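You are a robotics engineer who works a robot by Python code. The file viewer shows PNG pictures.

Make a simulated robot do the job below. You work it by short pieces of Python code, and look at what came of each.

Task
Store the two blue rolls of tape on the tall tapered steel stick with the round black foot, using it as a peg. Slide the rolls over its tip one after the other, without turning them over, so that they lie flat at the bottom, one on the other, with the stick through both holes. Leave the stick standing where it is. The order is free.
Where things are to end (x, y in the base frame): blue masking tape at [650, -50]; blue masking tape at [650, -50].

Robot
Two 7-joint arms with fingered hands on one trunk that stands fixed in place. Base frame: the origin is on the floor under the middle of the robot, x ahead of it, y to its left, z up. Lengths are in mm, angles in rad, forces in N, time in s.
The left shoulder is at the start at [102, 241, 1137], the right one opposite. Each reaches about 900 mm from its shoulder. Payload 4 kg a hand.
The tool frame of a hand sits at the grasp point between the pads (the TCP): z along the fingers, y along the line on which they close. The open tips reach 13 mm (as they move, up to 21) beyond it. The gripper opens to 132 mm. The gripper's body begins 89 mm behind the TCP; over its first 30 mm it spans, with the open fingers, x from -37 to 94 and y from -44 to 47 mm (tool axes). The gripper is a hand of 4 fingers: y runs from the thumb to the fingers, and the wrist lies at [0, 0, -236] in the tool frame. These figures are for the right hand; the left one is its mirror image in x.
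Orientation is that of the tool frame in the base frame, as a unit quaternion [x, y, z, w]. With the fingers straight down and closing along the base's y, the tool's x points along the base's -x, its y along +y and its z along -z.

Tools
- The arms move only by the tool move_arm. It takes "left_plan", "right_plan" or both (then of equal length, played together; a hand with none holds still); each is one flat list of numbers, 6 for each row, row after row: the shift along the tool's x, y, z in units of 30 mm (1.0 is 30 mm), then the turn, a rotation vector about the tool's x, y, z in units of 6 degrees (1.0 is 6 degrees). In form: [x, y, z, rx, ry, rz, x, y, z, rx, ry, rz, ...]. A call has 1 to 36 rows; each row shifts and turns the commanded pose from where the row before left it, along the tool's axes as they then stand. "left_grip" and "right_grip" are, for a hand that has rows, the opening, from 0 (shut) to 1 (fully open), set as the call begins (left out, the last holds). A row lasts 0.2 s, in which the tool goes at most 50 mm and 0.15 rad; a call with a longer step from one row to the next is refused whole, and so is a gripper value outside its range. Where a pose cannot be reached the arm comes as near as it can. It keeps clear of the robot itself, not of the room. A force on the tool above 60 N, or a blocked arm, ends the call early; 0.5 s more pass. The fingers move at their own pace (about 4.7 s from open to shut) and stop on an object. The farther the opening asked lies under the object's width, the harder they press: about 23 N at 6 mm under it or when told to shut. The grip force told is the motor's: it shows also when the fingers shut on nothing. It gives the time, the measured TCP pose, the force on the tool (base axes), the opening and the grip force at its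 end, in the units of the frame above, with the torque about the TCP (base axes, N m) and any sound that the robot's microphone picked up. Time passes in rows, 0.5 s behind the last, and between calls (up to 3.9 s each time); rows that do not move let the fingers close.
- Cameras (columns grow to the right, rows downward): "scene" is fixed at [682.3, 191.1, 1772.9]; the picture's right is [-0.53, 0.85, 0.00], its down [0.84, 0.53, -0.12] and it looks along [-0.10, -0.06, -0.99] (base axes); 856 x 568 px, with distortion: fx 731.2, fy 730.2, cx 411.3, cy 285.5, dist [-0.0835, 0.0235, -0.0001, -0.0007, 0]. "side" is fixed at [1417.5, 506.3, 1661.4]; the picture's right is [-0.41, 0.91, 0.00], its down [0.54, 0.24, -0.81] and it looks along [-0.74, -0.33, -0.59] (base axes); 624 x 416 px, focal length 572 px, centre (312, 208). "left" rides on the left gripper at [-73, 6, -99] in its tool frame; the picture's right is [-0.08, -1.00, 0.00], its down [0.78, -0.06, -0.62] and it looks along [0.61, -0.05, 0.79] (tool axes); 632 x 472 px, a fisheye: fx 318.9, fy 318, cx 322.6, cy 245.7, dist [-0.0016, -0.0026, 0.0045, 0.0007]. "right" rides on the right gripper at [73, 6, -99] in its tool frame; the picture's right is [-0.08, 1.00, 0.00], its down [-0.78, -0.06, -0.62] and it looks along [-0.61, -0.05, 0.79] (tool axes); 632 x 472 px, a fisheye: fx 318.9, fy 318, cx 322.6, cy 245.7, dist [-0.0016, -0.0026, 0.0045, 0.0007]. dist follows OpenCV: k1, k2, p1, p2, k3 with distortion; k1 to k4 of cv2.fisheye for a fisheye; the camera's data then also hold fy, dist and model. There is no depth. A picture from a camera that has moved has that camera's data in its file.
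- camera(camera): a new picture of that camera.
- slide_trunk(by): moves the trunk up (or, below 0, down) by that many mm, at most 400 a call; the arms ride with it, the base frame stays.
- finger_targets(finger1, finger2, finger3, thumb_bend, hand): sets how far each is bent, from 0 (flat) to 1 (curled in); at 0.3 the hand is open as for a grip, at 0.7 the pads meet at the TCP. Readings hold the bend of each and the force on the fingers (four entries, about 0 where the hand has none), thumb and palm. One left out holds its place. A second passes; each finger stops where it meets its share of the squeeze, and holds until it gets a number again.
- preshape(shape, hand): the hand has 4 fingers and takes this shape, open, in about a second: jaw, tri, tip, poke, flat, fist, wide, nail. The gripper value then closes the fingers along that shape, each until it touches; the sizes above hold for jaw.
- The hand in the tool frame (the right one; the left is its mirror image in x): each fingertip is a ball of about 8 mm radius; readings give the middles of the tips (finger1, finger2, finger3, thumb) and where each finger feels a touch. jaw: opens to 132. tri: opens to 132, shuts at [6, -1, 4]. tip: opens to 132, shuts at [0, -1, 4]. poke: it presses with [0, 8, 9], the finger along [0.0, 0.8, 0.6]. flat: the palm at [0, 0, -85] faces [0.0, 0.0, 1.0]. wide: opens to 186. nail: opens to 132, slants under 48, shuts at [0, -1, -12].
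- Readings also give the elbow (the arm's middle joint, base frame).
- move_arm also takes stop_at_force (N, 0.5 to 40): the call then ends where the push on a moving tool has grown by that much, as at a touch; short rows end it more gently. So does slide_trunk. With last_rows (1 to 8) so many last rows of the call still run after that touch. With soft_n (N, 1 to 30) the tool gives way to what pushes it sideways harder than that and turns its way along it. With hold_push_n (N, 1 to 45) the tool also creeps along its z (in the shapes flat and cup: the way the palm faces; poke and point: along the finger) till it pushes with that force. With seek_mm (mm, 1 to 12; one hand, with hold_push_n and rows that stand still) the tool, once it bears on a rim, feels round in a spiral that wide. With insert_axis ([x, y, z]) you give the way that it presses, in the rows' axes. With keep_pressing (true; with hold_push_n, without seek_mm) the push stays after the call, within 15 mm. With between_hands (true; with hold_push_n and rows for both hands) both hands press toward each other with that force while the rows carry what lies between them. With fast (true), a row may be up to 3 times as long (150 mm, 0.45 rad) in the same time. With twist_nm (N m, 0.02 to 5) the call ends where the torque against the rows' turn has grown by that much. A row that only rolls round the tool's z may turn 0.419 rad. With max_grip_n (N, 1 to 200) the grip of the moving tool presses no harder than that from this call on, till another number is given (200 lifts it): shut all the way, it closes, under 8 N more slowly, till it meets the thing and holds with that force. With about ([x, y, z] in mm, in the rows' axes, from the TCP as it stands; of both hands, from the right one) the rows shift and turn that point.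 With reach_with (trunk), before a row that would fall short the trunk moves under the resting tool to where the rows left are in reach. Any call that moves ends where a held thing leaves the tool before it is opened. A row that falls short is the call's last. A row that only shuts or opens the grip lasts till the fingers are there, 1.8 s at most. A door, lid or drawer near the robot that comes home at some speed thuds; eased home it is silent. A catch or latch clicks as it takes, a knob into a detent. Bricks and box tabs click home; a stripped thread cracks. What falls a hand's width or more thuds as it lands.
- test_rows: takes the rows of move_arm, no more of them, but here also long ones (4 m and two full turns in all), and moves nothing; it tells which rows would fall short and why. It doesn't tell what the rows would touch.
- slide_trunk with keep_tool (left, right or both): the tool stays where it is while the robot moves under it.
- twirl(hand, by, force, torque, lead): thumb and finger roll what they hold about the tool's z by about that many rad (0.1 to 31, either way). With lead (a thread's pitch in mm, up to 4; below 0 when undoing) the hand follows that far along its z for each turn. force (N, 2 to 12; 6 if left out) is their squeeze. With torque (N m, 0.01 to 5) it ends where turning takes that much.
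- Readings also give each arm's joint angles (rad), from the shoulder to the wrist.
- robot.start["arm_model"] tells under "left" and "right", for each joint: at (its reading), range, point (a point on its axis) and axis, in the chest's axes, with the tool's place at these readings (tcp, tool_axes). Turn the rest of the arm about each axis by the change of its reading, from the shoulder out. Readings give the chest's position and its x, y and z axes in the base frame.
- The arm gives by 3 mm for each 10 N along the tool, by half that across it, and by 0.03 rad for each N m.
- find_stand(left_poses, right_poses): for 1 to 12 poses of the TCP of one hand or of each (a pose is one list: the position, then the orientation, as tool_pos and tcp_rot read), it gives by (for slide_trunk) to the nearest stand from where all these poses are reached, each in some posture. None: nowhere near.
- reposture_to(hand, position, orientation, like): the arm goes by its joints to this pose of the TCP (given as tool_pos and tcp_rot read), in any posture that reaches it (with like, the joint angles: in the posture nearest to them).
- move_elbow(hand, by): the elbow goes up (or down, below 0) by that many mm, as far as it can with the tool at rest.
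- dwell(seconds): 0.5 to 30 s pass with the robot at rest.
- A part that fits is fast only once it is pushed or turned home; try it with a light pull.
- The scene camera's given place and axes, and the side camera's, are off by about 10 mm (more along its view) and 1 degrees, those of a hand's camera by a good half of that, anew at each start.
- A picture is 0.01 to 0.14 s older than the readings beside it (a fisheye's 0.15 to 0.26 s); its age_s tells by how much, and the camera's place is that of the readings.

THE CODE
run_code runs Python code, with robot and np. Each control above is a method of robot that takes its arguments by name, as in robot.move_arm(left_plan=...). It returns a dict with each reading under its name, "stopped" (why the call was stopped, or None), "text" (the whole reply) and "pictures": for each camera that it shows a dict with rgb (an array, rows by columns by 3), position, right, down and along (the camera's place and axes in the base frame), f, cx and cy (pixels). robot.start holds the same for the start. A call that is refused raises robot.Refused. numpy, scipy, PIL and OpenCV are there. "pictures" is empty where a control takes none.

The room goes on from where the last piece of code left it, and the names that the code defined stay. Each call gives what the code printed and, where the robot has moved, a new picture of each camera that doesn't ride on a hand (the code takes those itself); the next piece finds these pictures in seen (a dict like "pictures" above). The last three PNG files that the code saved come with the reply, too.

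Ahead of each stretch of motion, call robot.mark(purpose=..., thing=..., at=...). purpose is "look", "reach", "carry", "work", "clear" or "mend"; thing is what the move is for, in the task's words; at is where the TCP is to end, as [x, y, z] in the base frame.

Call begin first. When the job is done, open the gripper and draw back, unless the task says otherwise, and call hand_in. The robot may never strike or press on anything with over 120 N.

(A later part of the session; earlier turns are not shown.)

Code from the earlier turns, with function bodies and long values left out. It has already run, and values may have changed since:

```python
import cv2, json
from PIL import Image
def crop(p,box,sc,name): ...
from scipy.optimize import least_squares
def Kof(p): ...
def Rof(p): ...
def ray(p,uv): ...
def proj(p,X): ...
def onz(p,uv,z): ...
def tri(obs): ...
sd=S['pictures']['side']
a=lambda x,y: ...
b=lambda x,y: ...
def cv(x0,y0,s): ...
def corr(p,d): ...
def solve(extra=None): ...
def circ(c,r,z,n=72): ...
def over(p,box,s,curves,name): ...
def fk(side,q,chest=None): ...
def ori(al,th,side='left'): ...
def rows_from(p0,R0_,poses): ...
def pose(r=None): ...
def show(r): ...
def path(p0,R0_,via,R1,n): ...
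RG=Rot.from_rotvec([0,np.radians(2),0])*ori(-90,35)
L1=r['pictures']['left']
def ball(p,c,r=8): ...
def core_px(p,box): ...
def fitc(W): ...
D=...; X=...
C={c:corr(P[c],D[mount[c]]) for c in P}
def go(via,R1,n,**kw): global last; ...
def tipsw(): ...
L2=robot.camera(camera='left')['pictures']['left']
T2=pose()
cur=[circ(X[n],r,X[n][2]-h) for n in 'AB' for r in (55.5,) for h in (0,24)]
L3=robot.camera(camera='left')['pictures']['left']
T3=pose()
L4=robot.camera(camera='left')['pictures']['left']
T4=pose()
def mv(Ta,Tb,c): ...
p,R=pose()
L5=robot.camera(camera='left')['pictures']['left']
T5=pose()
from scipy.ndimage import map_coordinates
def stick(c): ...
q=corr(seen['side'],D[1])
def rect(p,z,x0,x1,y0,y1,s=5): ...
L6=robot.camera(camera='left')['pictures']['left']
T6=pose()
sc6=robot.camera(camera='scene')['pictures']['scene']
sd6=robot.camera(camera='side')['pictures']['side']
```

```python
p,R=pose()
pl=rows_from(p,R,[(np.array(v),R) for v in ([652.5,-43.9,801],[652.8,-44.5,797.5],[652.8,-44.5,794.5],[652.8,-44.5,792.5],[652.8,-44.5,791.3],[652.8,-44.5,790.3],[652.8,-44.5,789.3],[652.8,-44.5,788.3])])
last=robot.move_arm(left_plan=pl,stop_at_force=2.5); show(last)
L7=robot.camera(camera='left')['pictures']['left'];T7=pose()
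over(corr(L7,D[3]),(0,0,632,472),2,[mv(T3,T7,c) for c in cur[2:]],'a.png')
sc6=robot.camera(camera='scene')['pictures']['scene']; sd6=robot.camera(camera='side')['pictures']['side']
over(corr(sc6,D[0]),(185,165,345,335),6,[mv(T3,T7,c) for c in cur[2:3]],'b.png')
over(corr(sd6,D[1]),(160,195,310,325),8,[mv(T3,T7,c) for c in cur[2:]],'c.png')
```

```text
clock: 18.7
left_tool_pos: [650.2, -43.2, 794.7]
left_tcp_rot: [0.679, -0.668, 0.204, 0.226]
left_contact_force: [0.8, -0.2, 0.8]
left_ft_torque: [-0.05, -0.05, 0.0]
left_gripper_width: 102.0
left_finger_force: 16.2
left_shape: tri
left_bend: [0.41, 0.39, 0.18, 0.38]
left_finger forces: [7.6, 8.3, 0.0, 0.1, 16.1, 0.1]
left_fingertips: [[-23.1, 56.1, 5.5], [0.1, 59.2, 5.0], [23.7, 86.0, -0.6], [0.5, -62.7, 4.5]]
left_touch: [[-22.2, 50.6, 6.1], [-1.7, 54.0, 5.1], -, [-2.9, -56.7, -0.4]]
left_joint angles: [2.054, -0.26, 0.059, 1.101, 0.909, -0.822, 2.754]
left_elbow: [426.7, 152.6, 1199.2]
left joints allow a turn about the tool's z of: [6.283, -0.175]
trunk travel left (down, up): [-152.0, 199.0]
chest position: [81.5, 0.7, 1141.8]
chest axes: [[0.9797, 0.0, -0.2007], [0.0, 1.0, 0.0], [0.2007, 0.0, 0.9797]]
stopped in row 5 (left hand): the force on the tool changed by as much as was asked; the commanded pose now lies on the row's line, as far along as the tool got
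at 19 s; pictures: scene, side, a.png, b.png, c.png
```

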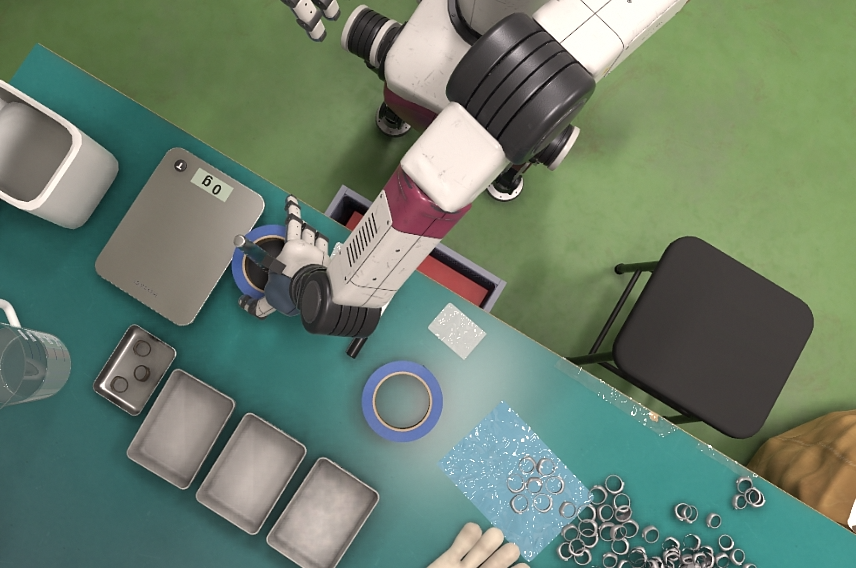

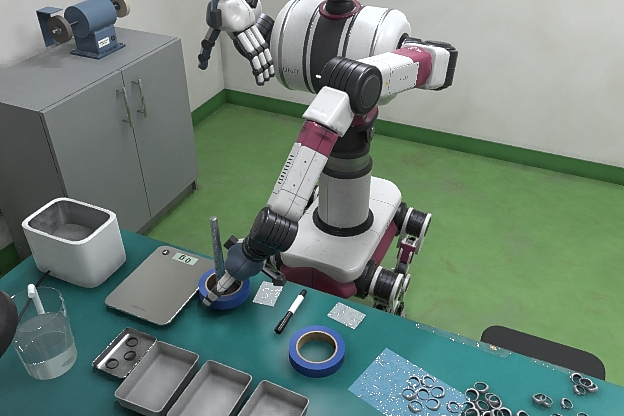

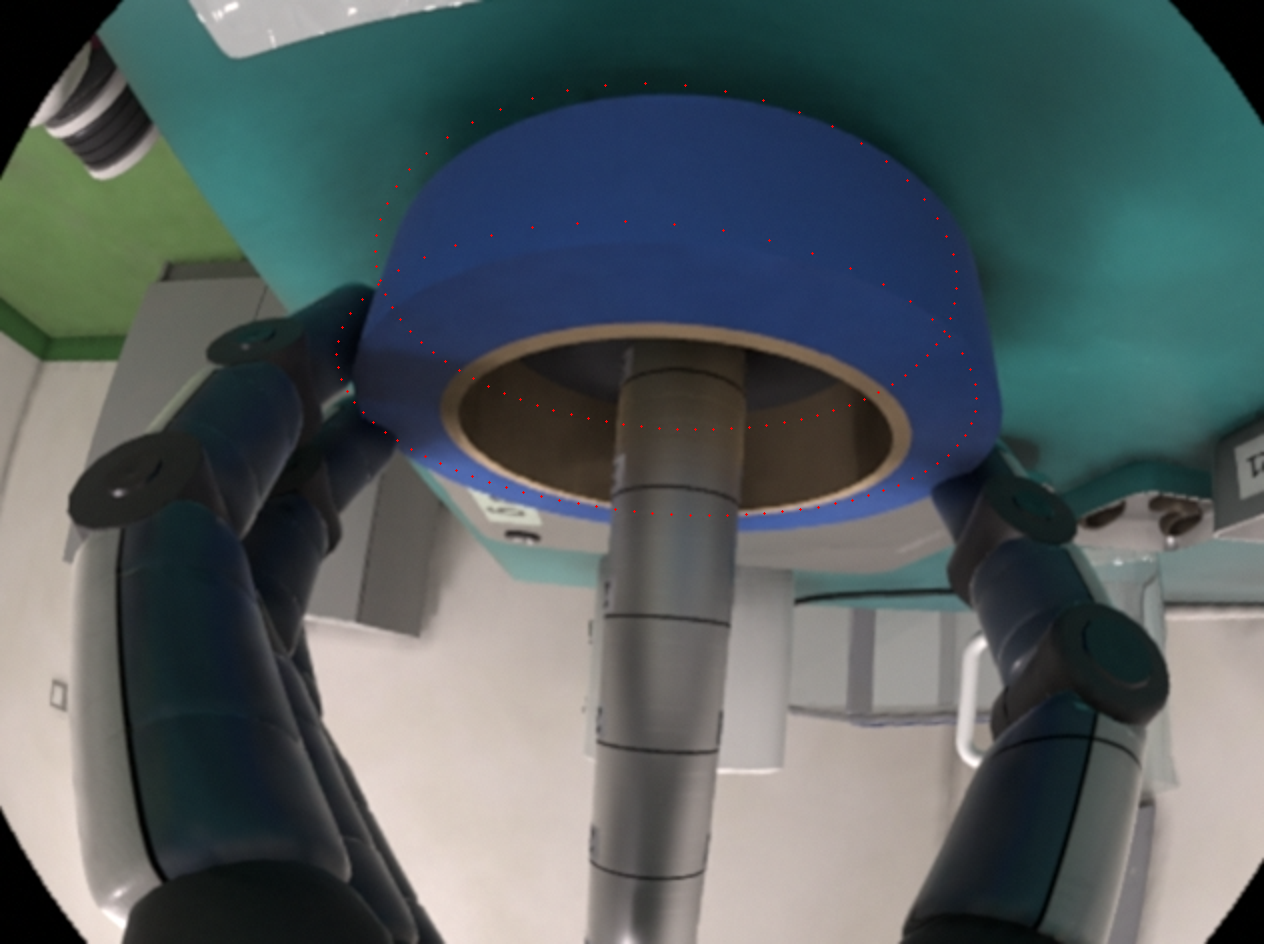

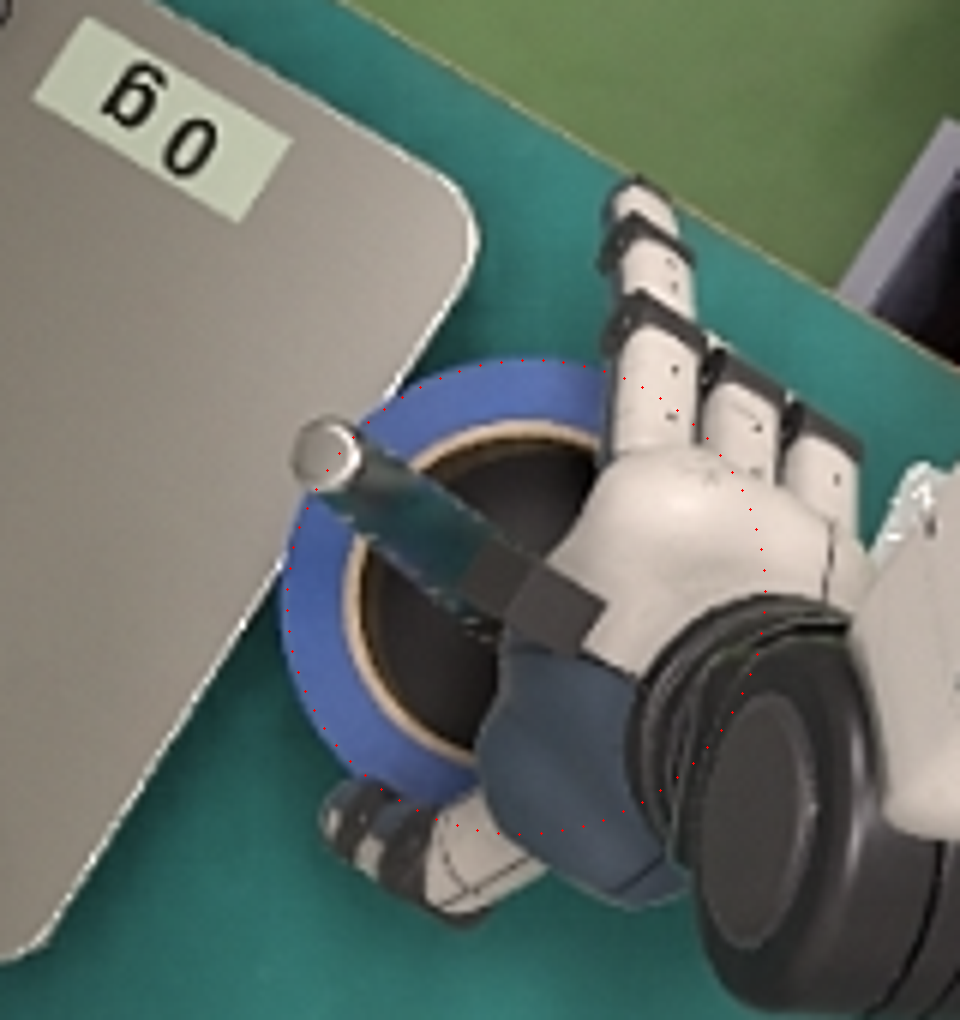

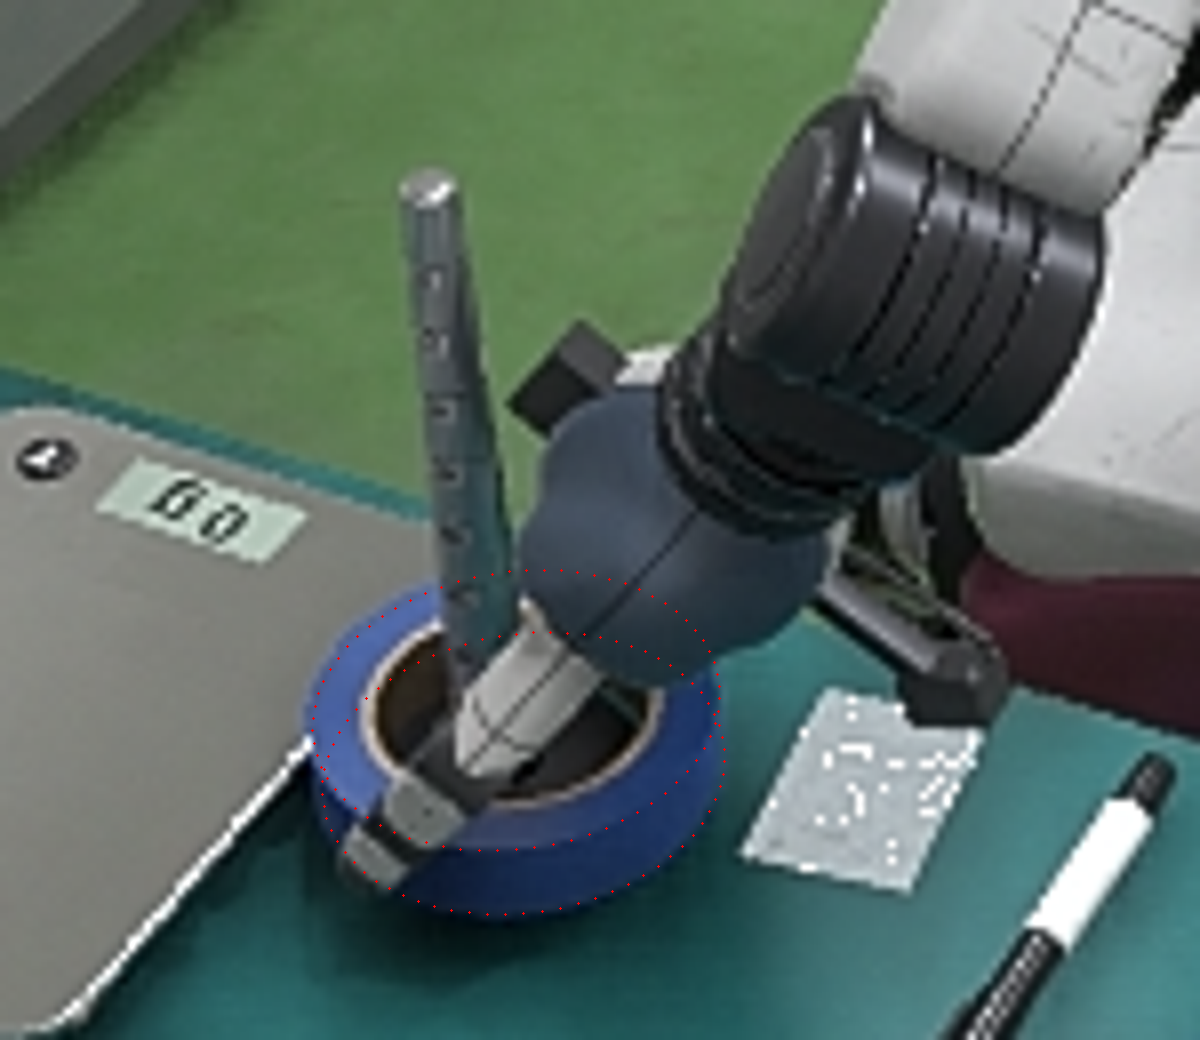

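```python
sc7,sd7=sc6,sd6
fc=[circ(X['foot'],40,750,40),circ(X['foot'],40,762,40),np.linspace([590,-100.5,767.5],[760,-100.5,767.5],30)]
over(corr(L2,D[3]),(280,280,420,330),9,fc,'a.png');over(corr(L1,D[3]),(280,240,420,300),9,fc,'b.png');over(corr(L4,D[3]),(280,255,420,305),9,fc,'c.png')
Image.fromarray(np.vstack([np.array(Image.open(f)) for f in('a.png','b.png','c.png')])).save('a.png')
# ridge of the cardboard core, sub-pixel
def ring3(c,n,r,t):
    n=n/np.linalg.norm(n);e=np.cross([0,1,0],n);e/=np.linalg.norm(e);f=np.cross(n,e);t=np.atleast_1d(t)[:,None]
    return c+np.atleast_1d(r)[:,None]*(np.cos(t)*e+np.sin(t)*f)
def ridge(p,c,n=np.array([0,0,1.]),w=5,thr=140):
    out=[];im=p['rgb'].astype(float)
    for t in np.linspace(0,2*np.pi,120,endpoint=False):
        rs=np.linspace(39.6-w,39.6+w,41);uv=proj(p,ring3(c,n,rs,np.full(41,t)))
        v=np.array([map_coordinates(im[...,k],[uv[:,1],uv[:,0]],order=1) for k in range(3)])
        i=v[0].argmax()
        if v[0,i]>thr and v[0,i]-v[2,i]>10 and v[2,-1]-v[0,-1]>40 and 3<i<37 and v[0,0]<v[0,i]-30:
            ww=np.clip(v[0]-(v[0,i]+max(v[0,0],v[0,-1]))/2,0,None);out.append(ww@uv/ww.sum())
    return np.array(out)
def fitring(views,c0,fixr=None):
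    def res(v):
        n=np.array([v[3],v[4],1]);r=[]
        for p,uv in views:
            d=ray(p,uv);W=p['position']+d*(((v[:3]-p['position'])@n)/(d@n))[:,None]
            r+=list(np.linalg.norm(W-v[:3],axis=1)-39.6)
        return np.array(r)
    s=least_squares(res,np.r_[c0,0,0],loss='soft_l1',f_scale=.4);return s.x,np.std(s.fun).round(2),[len(v[1]) for v in views]
def meas(ps,c0,**k):
    return fitring([(p,ridge(p,np.array(c0,float),**k)) for p in ps],c0)
print('A',meas([C['sc'],C['sd']],X['A']));print('B',meas([C['sc'],C['sd']],X['B']))
print('now',meas([corr(sc7,D[0]),corr(sd7,D[1])],[652,-43.5,790]))
for nm,Lp,T in (('L2',L2,T2),('L3',L3,T3),('L4',L4,T4),('L6',L6,T6),('L7',L7,T7)):
    q=corr(Lp,D[3]); c0=q['position']+(X['B']+[.5,0,.8]-corr(L3,D[3])['position']); print(nm,meas([q],c0,w=8,thr=90),q['position'],T[0])
crop(sd,(190,265,260,320),14,'b.png');crop(sd7,(190,265,260,320),14,'c.png')
```

```text
A (array([719.847, 209.366, 774.258,   0.01 ,   0.01 ]), np.float64(0.11), [120, 28])
B (array([615.224, 329.527, 774.96 ,  -0.023,   0.008]), np.float64(0.11), [120, 17])
now (array([651.478, -43.194, 789.435,   0.01 ,   0.047]), np.float64(0.13), [48, 8])
L2 (array([616.507, 329.009, 775.308,  -0.003,   0.006]), np.float64(0.06), [86]) [609.603 436.139 815.736] [614.7 328.5 777.4]
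L3 (array([616.996, 329.779, 776.149,   0.002,   0.001]), np.float64(0.08), [99]) [609.882 435.54  816.327] [614.8 328.8 779. ]
L4 (array([617.879, 328.104, 826.154,   0.009,  -0.015]), np.float64(0.1), [93]) [610.51  433.542 867.165] [615.  326.5 828.3]
L6 (array([653.79 , -41.322, 801.164,   0.007,  -0.008]), np.float64(0.06), [85]) [645.855  64.338 841.334] [652.1 -43.1 804. ]
L7 (array([655.039, -43.172, 792.759,   0.006,   0.019]), np.float64(0.06), [66]) [647.055  62.338 832.447] [650.2 -43.2 794.7]
at 19 s; pictures: a.png, b.png, c.png
```

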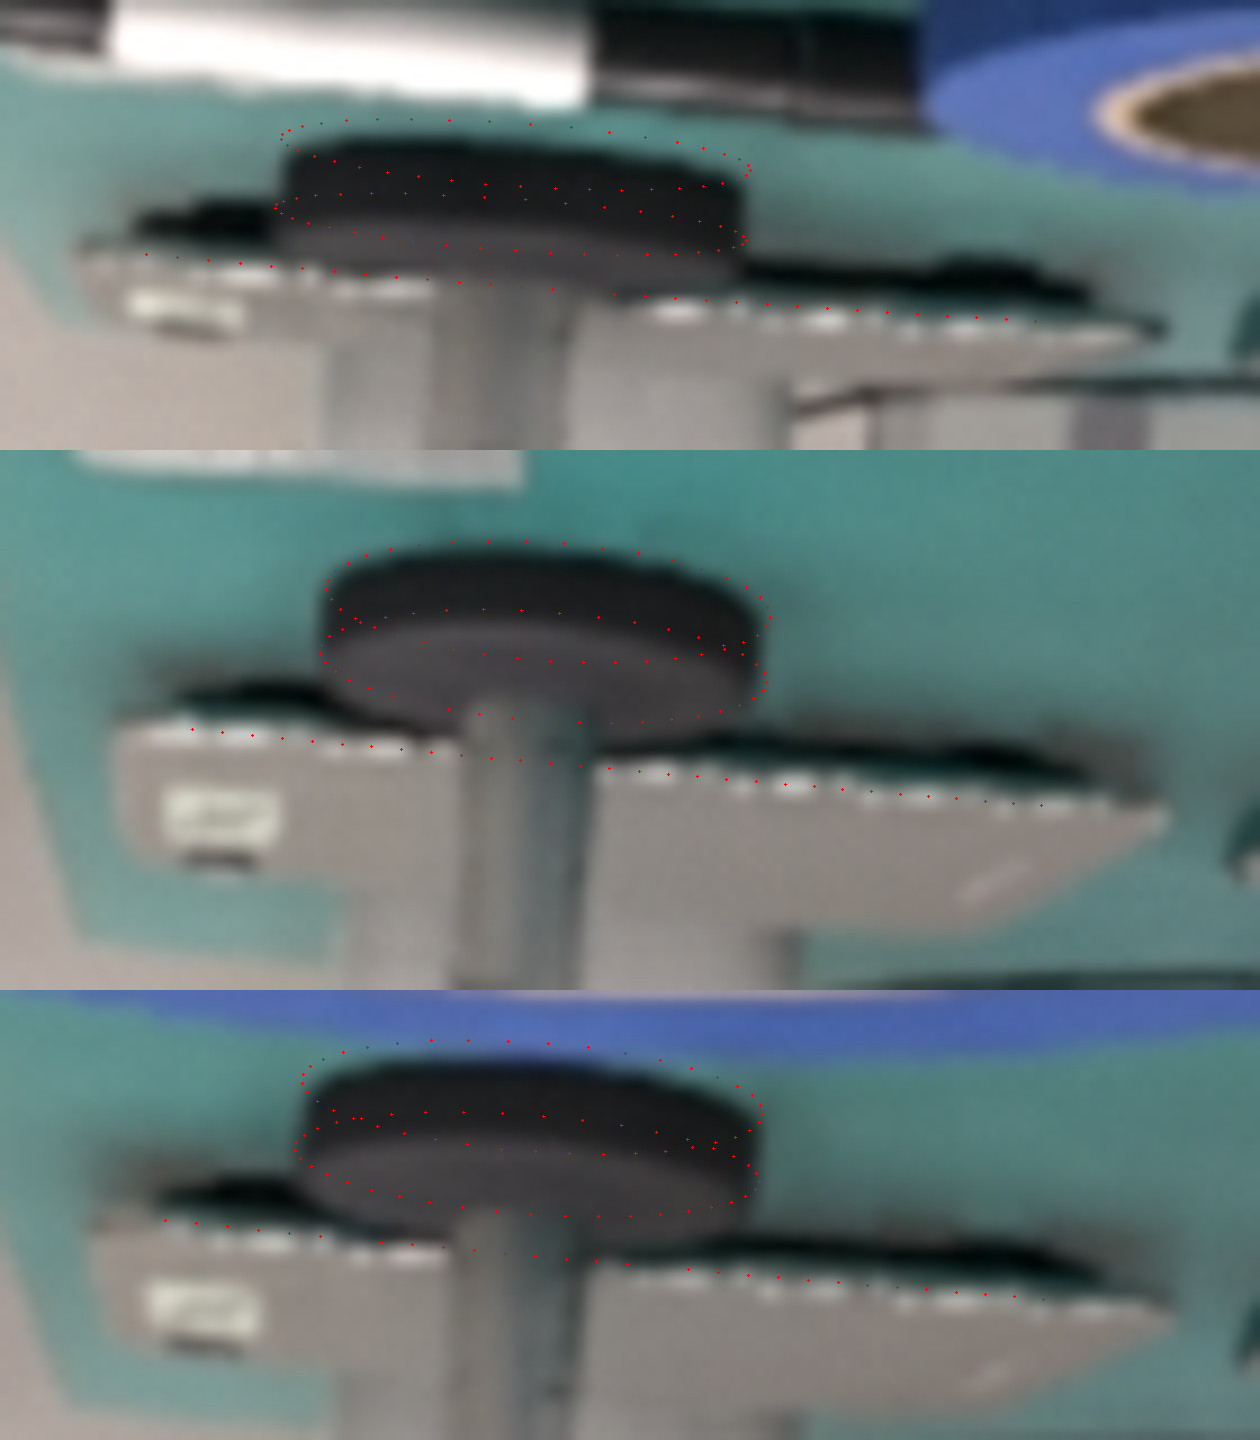

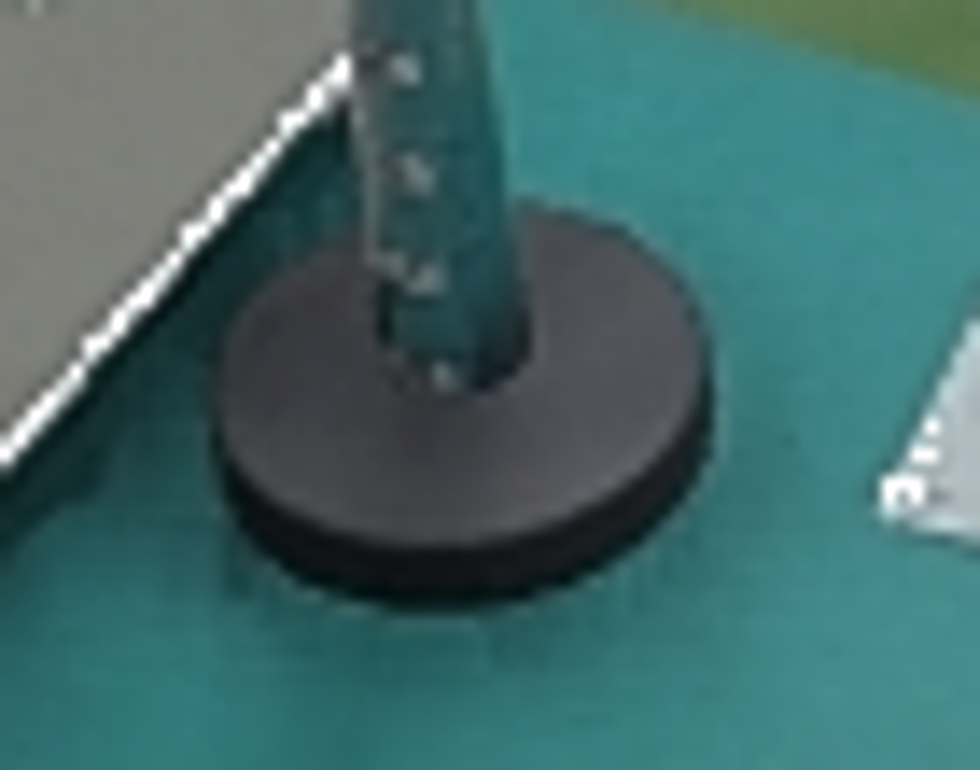

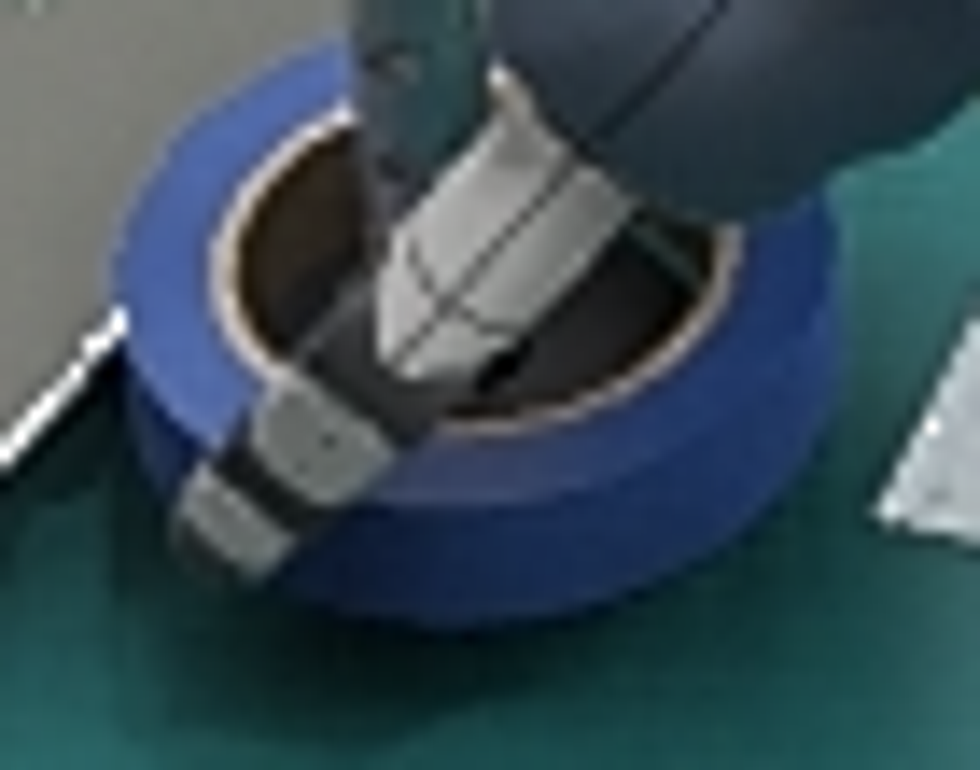

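```python
def ft(n=20):
    F=[];M=[]
    for i in range(n):
        r=robot.camera(camera='side')
        if 'left_contact_force' not in r: print(r['text']); return
        F.append(r['left_contact_force']);M.append(r['left_ft_torque'])
    print(r.get('clock'),np.mean(F,0),np.std(F,0),np.mean(M,0),np.std(M,0))
ft(12)
```

```text
taken
at 19 s; pictures: none, as the robot has not moved
```

```python
def avgpic(cam,n=8):
    ps=[robot.camera(camera=cam)['pictures'][cam] for i in range(n)];p=dict(ps[0]);p['rgb']=np.mean([q['rgb'] for q in ps],0).round().astype(np.uint8);return p
def edge(p,c,r0,angs,f,w=4):
    im=f(p['rgb'].astype(float));out=[]
    for t in np.radians(angs):
        rs=np.linspace(r0-w,r0+w,81);W=ring3(np.array(c,float),np.array([0,0,1.]),rs,np.full(81,t));uv=proj(p,W)
        v=map_coordinates(im,[uv[:,1],uv[:,0]],order=3);g=np.abs(np.gradient(v));out.append(W[g.argmax()])
    return np.array(out)
G=lambda im:im[...,1]
print('foot sc',fitc(edge(C['sc'],[652.8,-48.4,757],39.5,list(range(-15,16,3))+list(range(165,196,3)),G)))
print('foot R0',fitc(edge(C['R0'],[652.8,-48.4,757],39.5,list(range(85,116,3))+list(range(265,296,3)),G)))
print('foot L0',fitc(edge(C['L0'],[652.8,-48.4,757],39.5,list(range(-5,26,3))+list(range(175,206,3)),G)))
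print('foot sd',fitc(edge(C['sd'],[652.8,-48.4,757],39.5,list(range(116,137,3))+list(range(296,317,3)),G)))
print('A out',fitc(edge(C['sc'],X['A'],55.5,range(0,360,5),lambda im:im[...,2]-im[...,1])))
print('A in',fitc(edge(C['sc'],X['A'],37,range(0,360,5),lambda im:im[...,0],w=2.5)))
q=corr(L1,D[3]);print('B out',fitc(edge(q,X['B'],55.5,range(170,370,5),lambda im:im[...,2]-im[...,1])));print('B in',fitc(edge(q,X['B'],37,range(0,360,5),lambda im:im[...,0],w=2.5)))
sc7=avgpic('scene');sd7=avgpic('side');L7a=avgpic('left')
def gam(p,g=.5): q=dict(p);q['rgb']=(255*(p['rgb']/255.)**g).astype(np.uint8);return q
crop(gam(L7a),(200,140,480,290),5,'a.png');crop(gam(sd7),(190,260,260,315),16,'b.png');crop(gam(sc7),(215,215,305,305),12,'c.png')
```

```text
foot sc (array([652.838, -49.151,  40.279]), np.float64(0.573359029566139))
foot R0 (array([652.938, -49.142,  40.723]), np.float64(0.9752485863439728))
foot L0 (array([653.238, -50.756,  40.675]), np.float64(0.4058424339015975))
foot sd (array([652.404, -48.961,  40.234]), np.float64(0.6579807827475416))
A out (array([719.816, 209.324,  56.001]), np.float64(0.17444514538838832))
A in (array([719.753, 209.453,  38.001]), np.float64(0.16330066736842117))
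B out (array([615.732, 329.488,  56.922]), np.float64(0.23140159982754294))
B in (array([615.748, 329.263,  38.266]), np.float64(0.12689236569954884))
at 19 s; pictures: a.png, b.png, c.png
```

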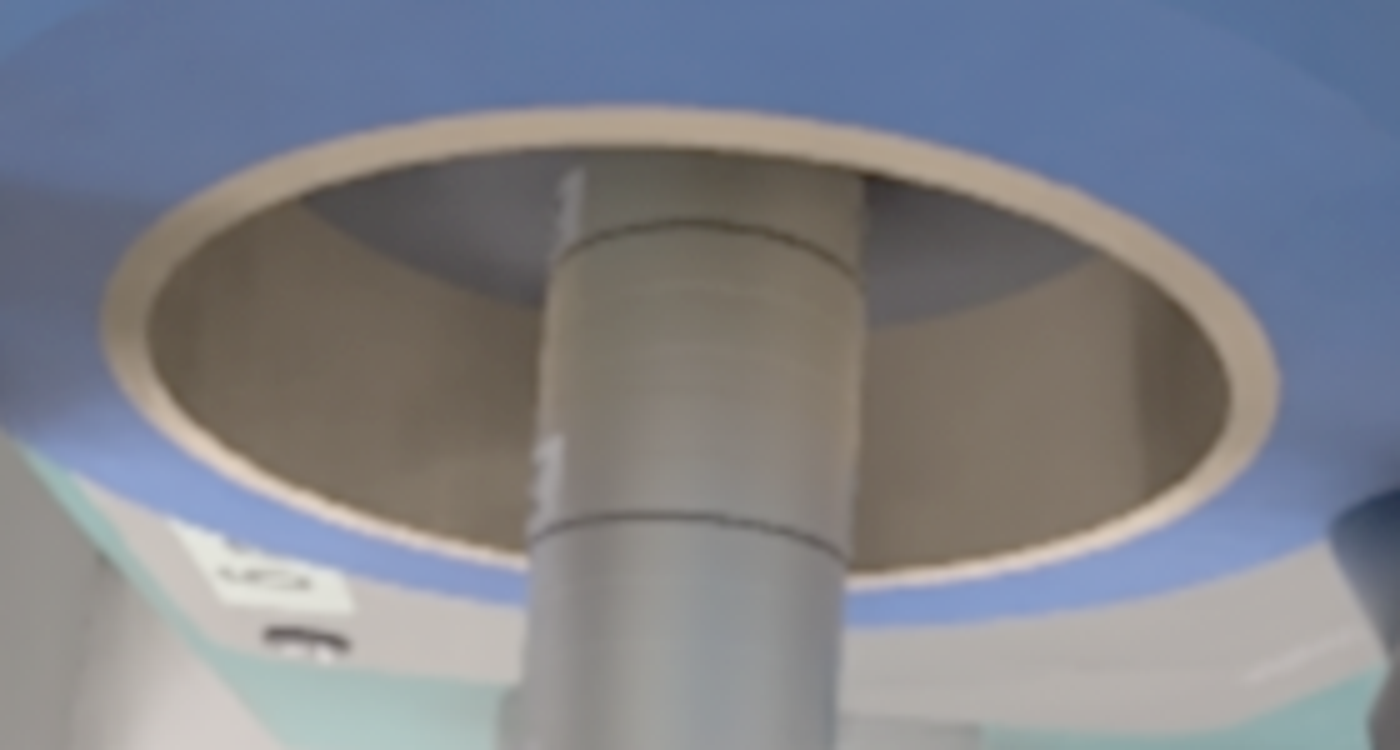

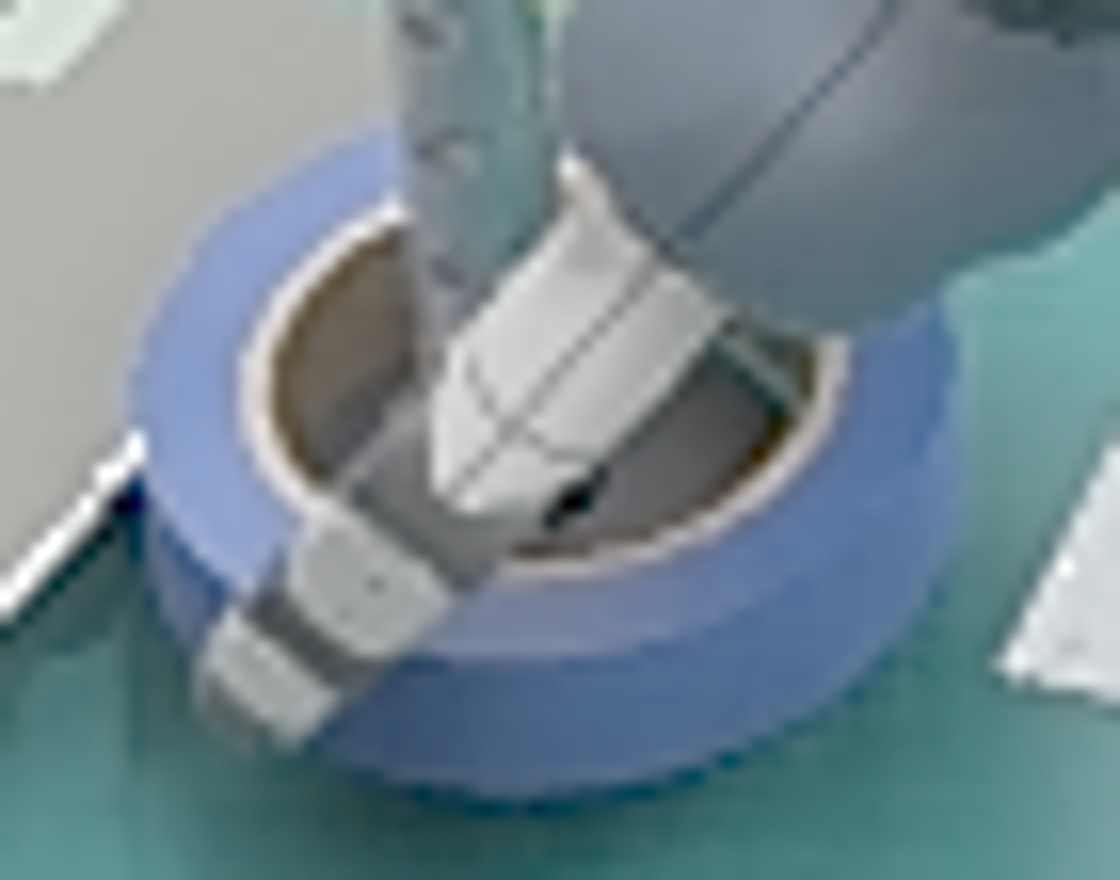

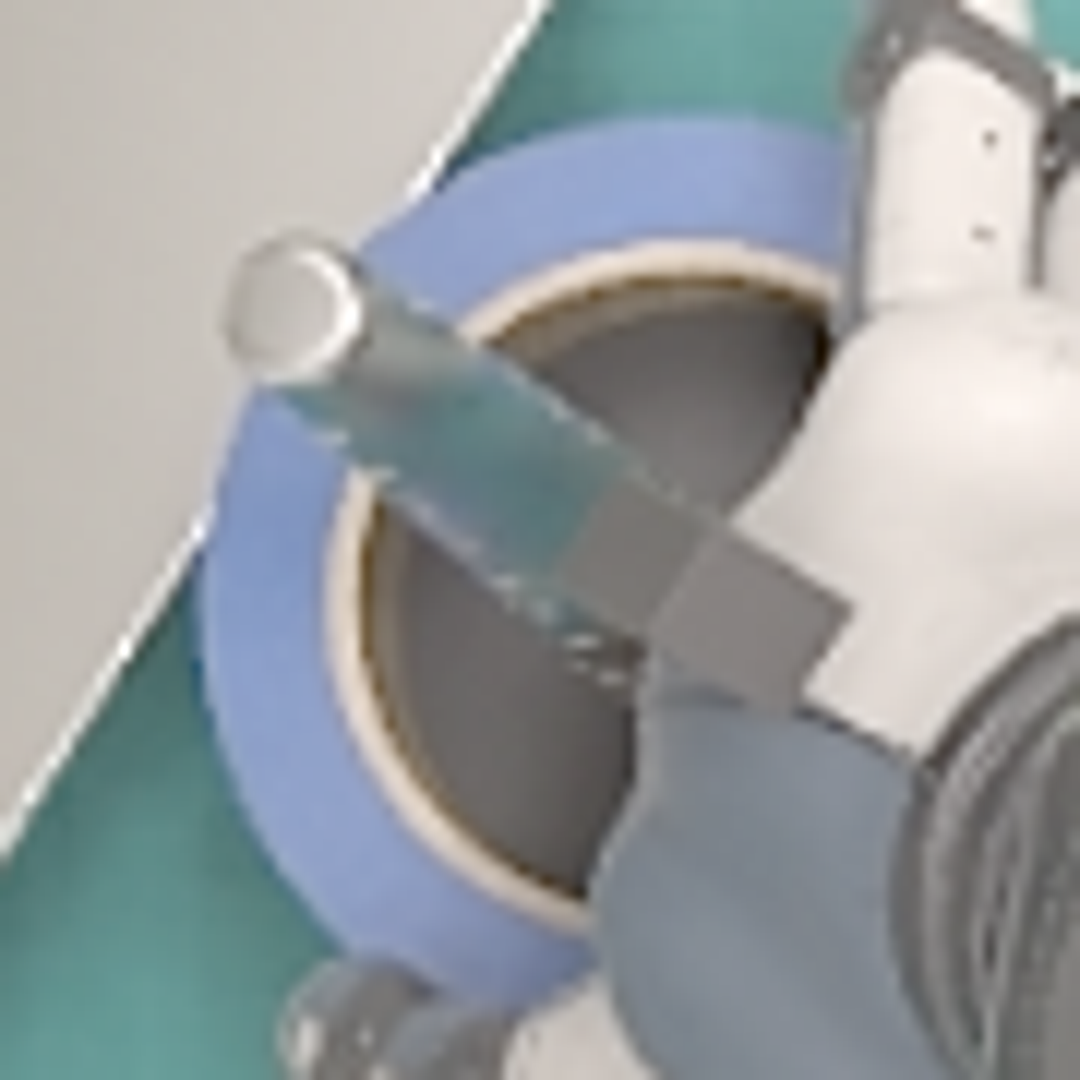

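```python
def rel(ds,**kw):
    global last
    pl=[]
    for d in ds: pl+=[float(v) for v in RG.inv().apply(np.array(d,float))/30]+[0.,0.,0.]
    last=robot.move_arm(left_plan=pl,**kw); show(last)
robot.mark(purpose='carry',thing='blue roll of tape',at=[652,-42,792])
rel([[.4,1.0,0],[.2,.8,-.3],[0,0,-.8],[0,0,-.8],[0,0,-.6],[0,0,-.5],[0,0,-.5]],stop_at_force=2.5)
L8=robot.camera(camera='left')['pictures']['left'];T8=pose()
def hm(Lp):
    q=corr(Lp,D[3]); c0=q['position']+(X['B']+[.5,0,.8]-corr(L3,D[3])['position']); return meas([q],c0,w=8,thr=90),q['position']
print(hm(L8))
sc8=avgpic('scene',4);sd8=avgpic('side',4)
print('before',meas([corr(sc7,D[0]),corr(sd7,D[1])],[652,-43,790]))
print('now',meas([corr(sc8,D[0]),corr(sd8,D[1])],[652,-42,788]))
crop(L8,(0,0,632,472),2,'a.png');crop(gam(sd8),(190,260,260,315),16,'b.png');crop(sc8,(185,165,345,335),6,'c.png')
```

```text
clock: 20.5
left_tool_pos: [651.1, -42.5, 794.6]
left_tcp_rot: [0.678, -0.669, 0.204, 0.226]
left_contact_force: [0.7, -0.1, 1.3]
left_ft_torque: [-0.04, -0.1, -0.03]
left_gripper_width: 104.4
left_finger_force: 15.9
left_shape: tri
left_bend: [0.41, 0.4, 0.26, 0.37]
left_finger forces: [7.4, 7.3, 0.0, 0.0, 14.5, 0.0]
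left_fingertips: [[-22.8, 55.6, 6.1], [0.5, 57.6, 4.8], [23.2, 77.2, 3.3], [0.6, -64.3, 4.8]]
left_touch: [[-21.8, 49.8, 6.5], [-0.9, 53.1, 4.8], -, [-3.4, -57.8, 1.3]]
left_joint angles: [2.053, -0.257, 0.058, 1.1, 0.908, -0.822, 2.752]
left_elbow: [427.3, 149.8, 1199.1]
left joints allow a turn about the tool's z of: [6.283, -0.175]
trunk travel left (down, up): [-152.0, 199.0]
chest position: [81.5, 0.7, 1141.8]
chest axes: [[0.9797, 0.0, -0.2006], [0.0, 1.0, 0.0], [0.2006, 0.0, 0.9797]]
stopped in row 6 (left hand): the force on the tool changed by as much as was asked; the commanded pose now lies on the row's line, as far along as the tool got
((array([655.5  , -39.87 , 793.392,   0.003,   0.043]), np.float64(0.06), [58]), array([646.447,  64.738, 832.754]))
before (array([651.498, -43.133, 789.697,   0.013,   0.045]), np.float64(0.12), [48, 8])
now (array([652.843, -40.625, 789.758,   0.007,   0.059]), np.float64(0.08), [47, 5])
at 20 s; pictures: scene, side, a.png, b.png, c.png
```

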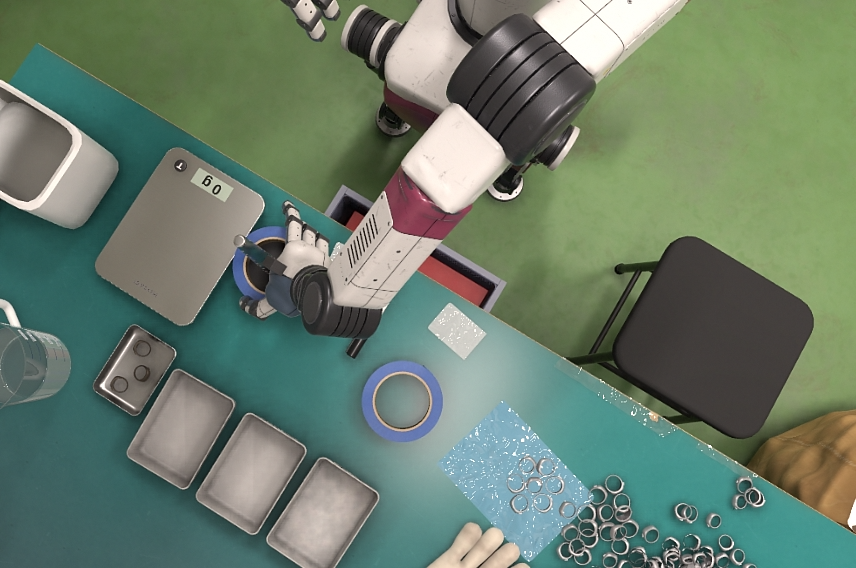

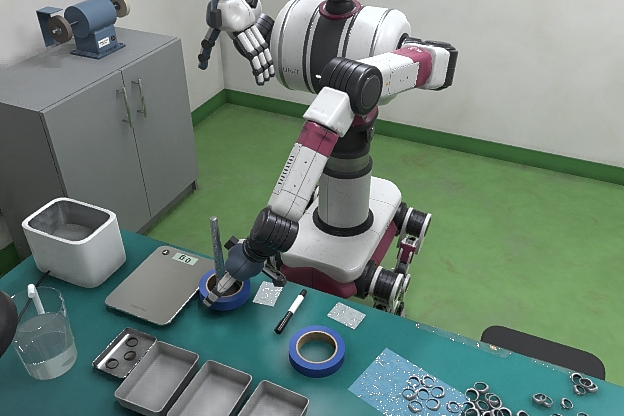

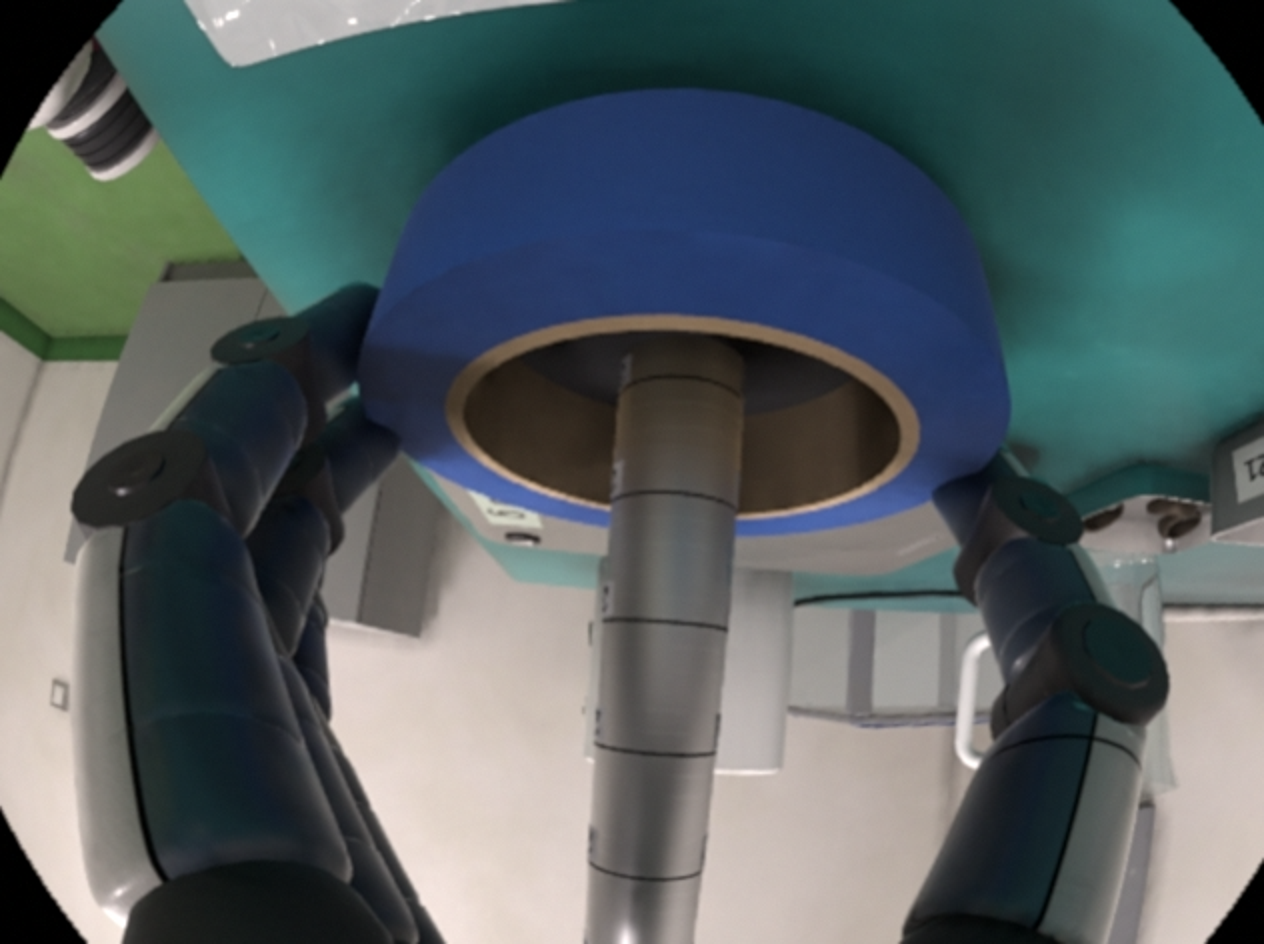

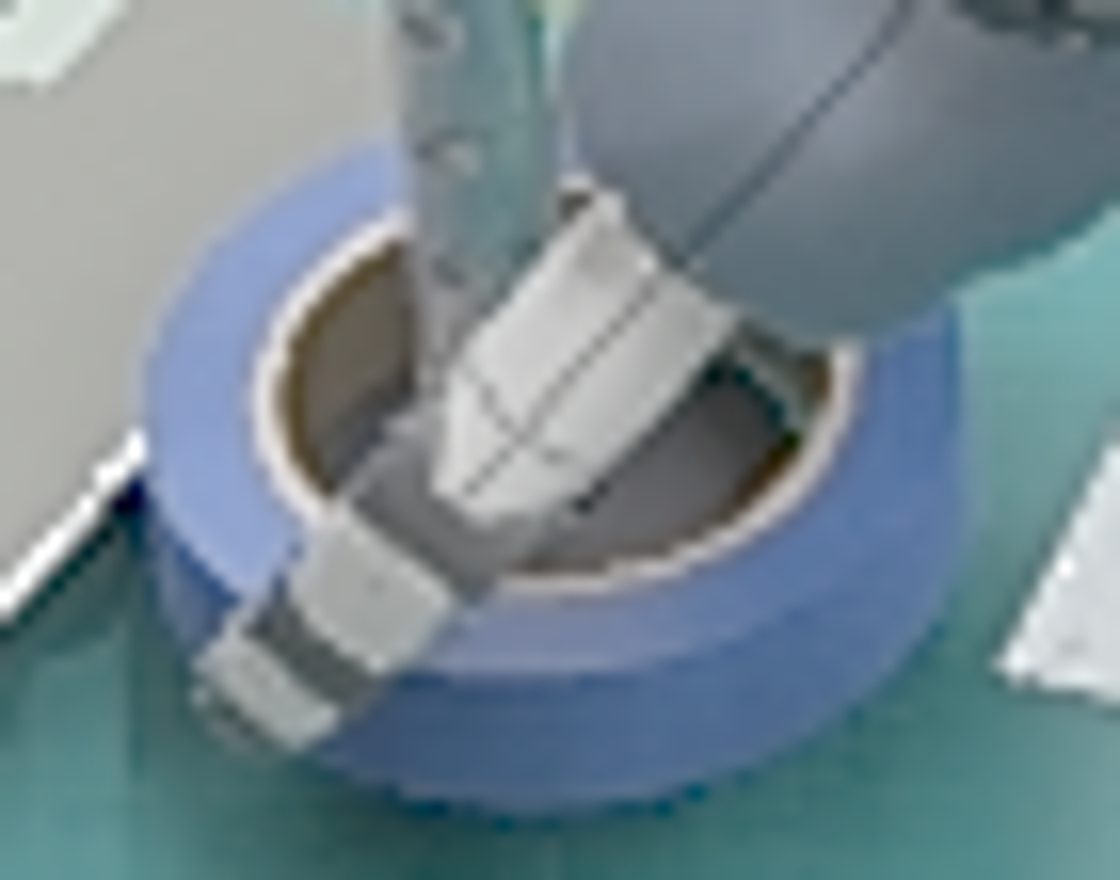

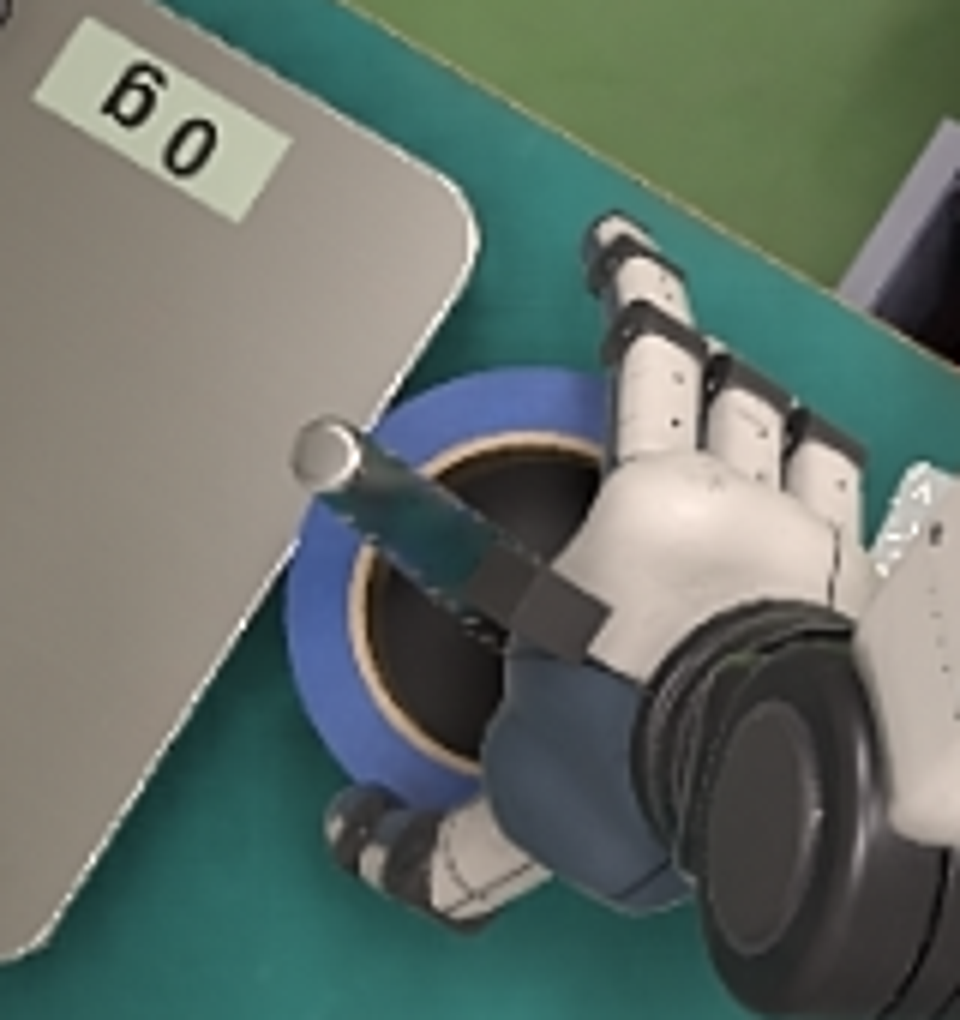

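```python
robot.mark(purpose='carry',thing='blue roll of tape',at=[651,-49.5,795])
rel([[0,-.5,2.5],[0,-3,1.5],[0,-3.2,-.3],[0,-.4,-1.7],[0,0,-1.1],[0,0,-.6],[0,0,0],[0,0,0]])
L9=robot.camera(camera='left')['pictures']['left'];T9=pose()
print(hm(L9))
sc9=avgpic('scene',4);sd9=avgpic('side',4)
print('now',meas([corr(sc9,D[0]),corr(sd9,D[1])],[652,-48,790]))
crop(L9,(0,0,632,472),2,'a.png');crop(gam(sd9),(180,205,280,315),10,'b.png');crop(sc9,(185,165,345,335),6,'c.png')
```

```text
clock: 22.1
left_tool_pos: [652.1, -49.7, 794.9]
left_tcp_rot: [0.679, -0.668, 0.205, 0.226]
left_contact_force: [0.7, -0.4, 0.3]
left_mean force: [1.0, -0.28, -0.36]
left_ft_torque: [0.01, -0.04, -0.01]
left_gripper_width: 104.0
left_finger_force: 15.8
left_shape: tri
left_bend: [0.41, 0.4, 0.26, 0.37]
left_finger forces: [7.6, 7.7, 0.0, 0.1, 16.4, 0.0]
left_fingertips: [[-23.1, 55.4, 6.1], [-0.3, 57.1, 5.8], [23.2, 77.2, 3.3], [0.6, -64.3, 4.8]]
left_touch: [[-22.0, 50.1, 6.9], [-2.0, 51.3, 5.0], -, [-1.4, -56.3, 2.4]]
left_joint angles: [2.051, -0.269, 0.058, 1.087, 0.908, -0.824, 2.77]
left_elbow: [425.9, 148.9, 1197.7]
left joints allow a turn about the tool's z of: [6.283, 0.0]
trunk travel left (down, up): [-152.0, 199.0]
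chest position: [81.7, 0.6, 1141.9]
chest axes: [[0.9796, 0.0, -0.2008], [0.0, 1.0, 0.0001], [0.2008, -0.0001, 0.9796]]
((array([656.082, -46.679, 792.111,   0.024,   0.045]), np.float64(0.06), [73]), array([646.247,  56.838, 832.857]))
now (array([653.791, -46.346, 789.069,   0.029,   0.083]), np.float64(0.1), [46, 8])
at 22 s; pictures: scene, side, a.png, b.png, c.png
```

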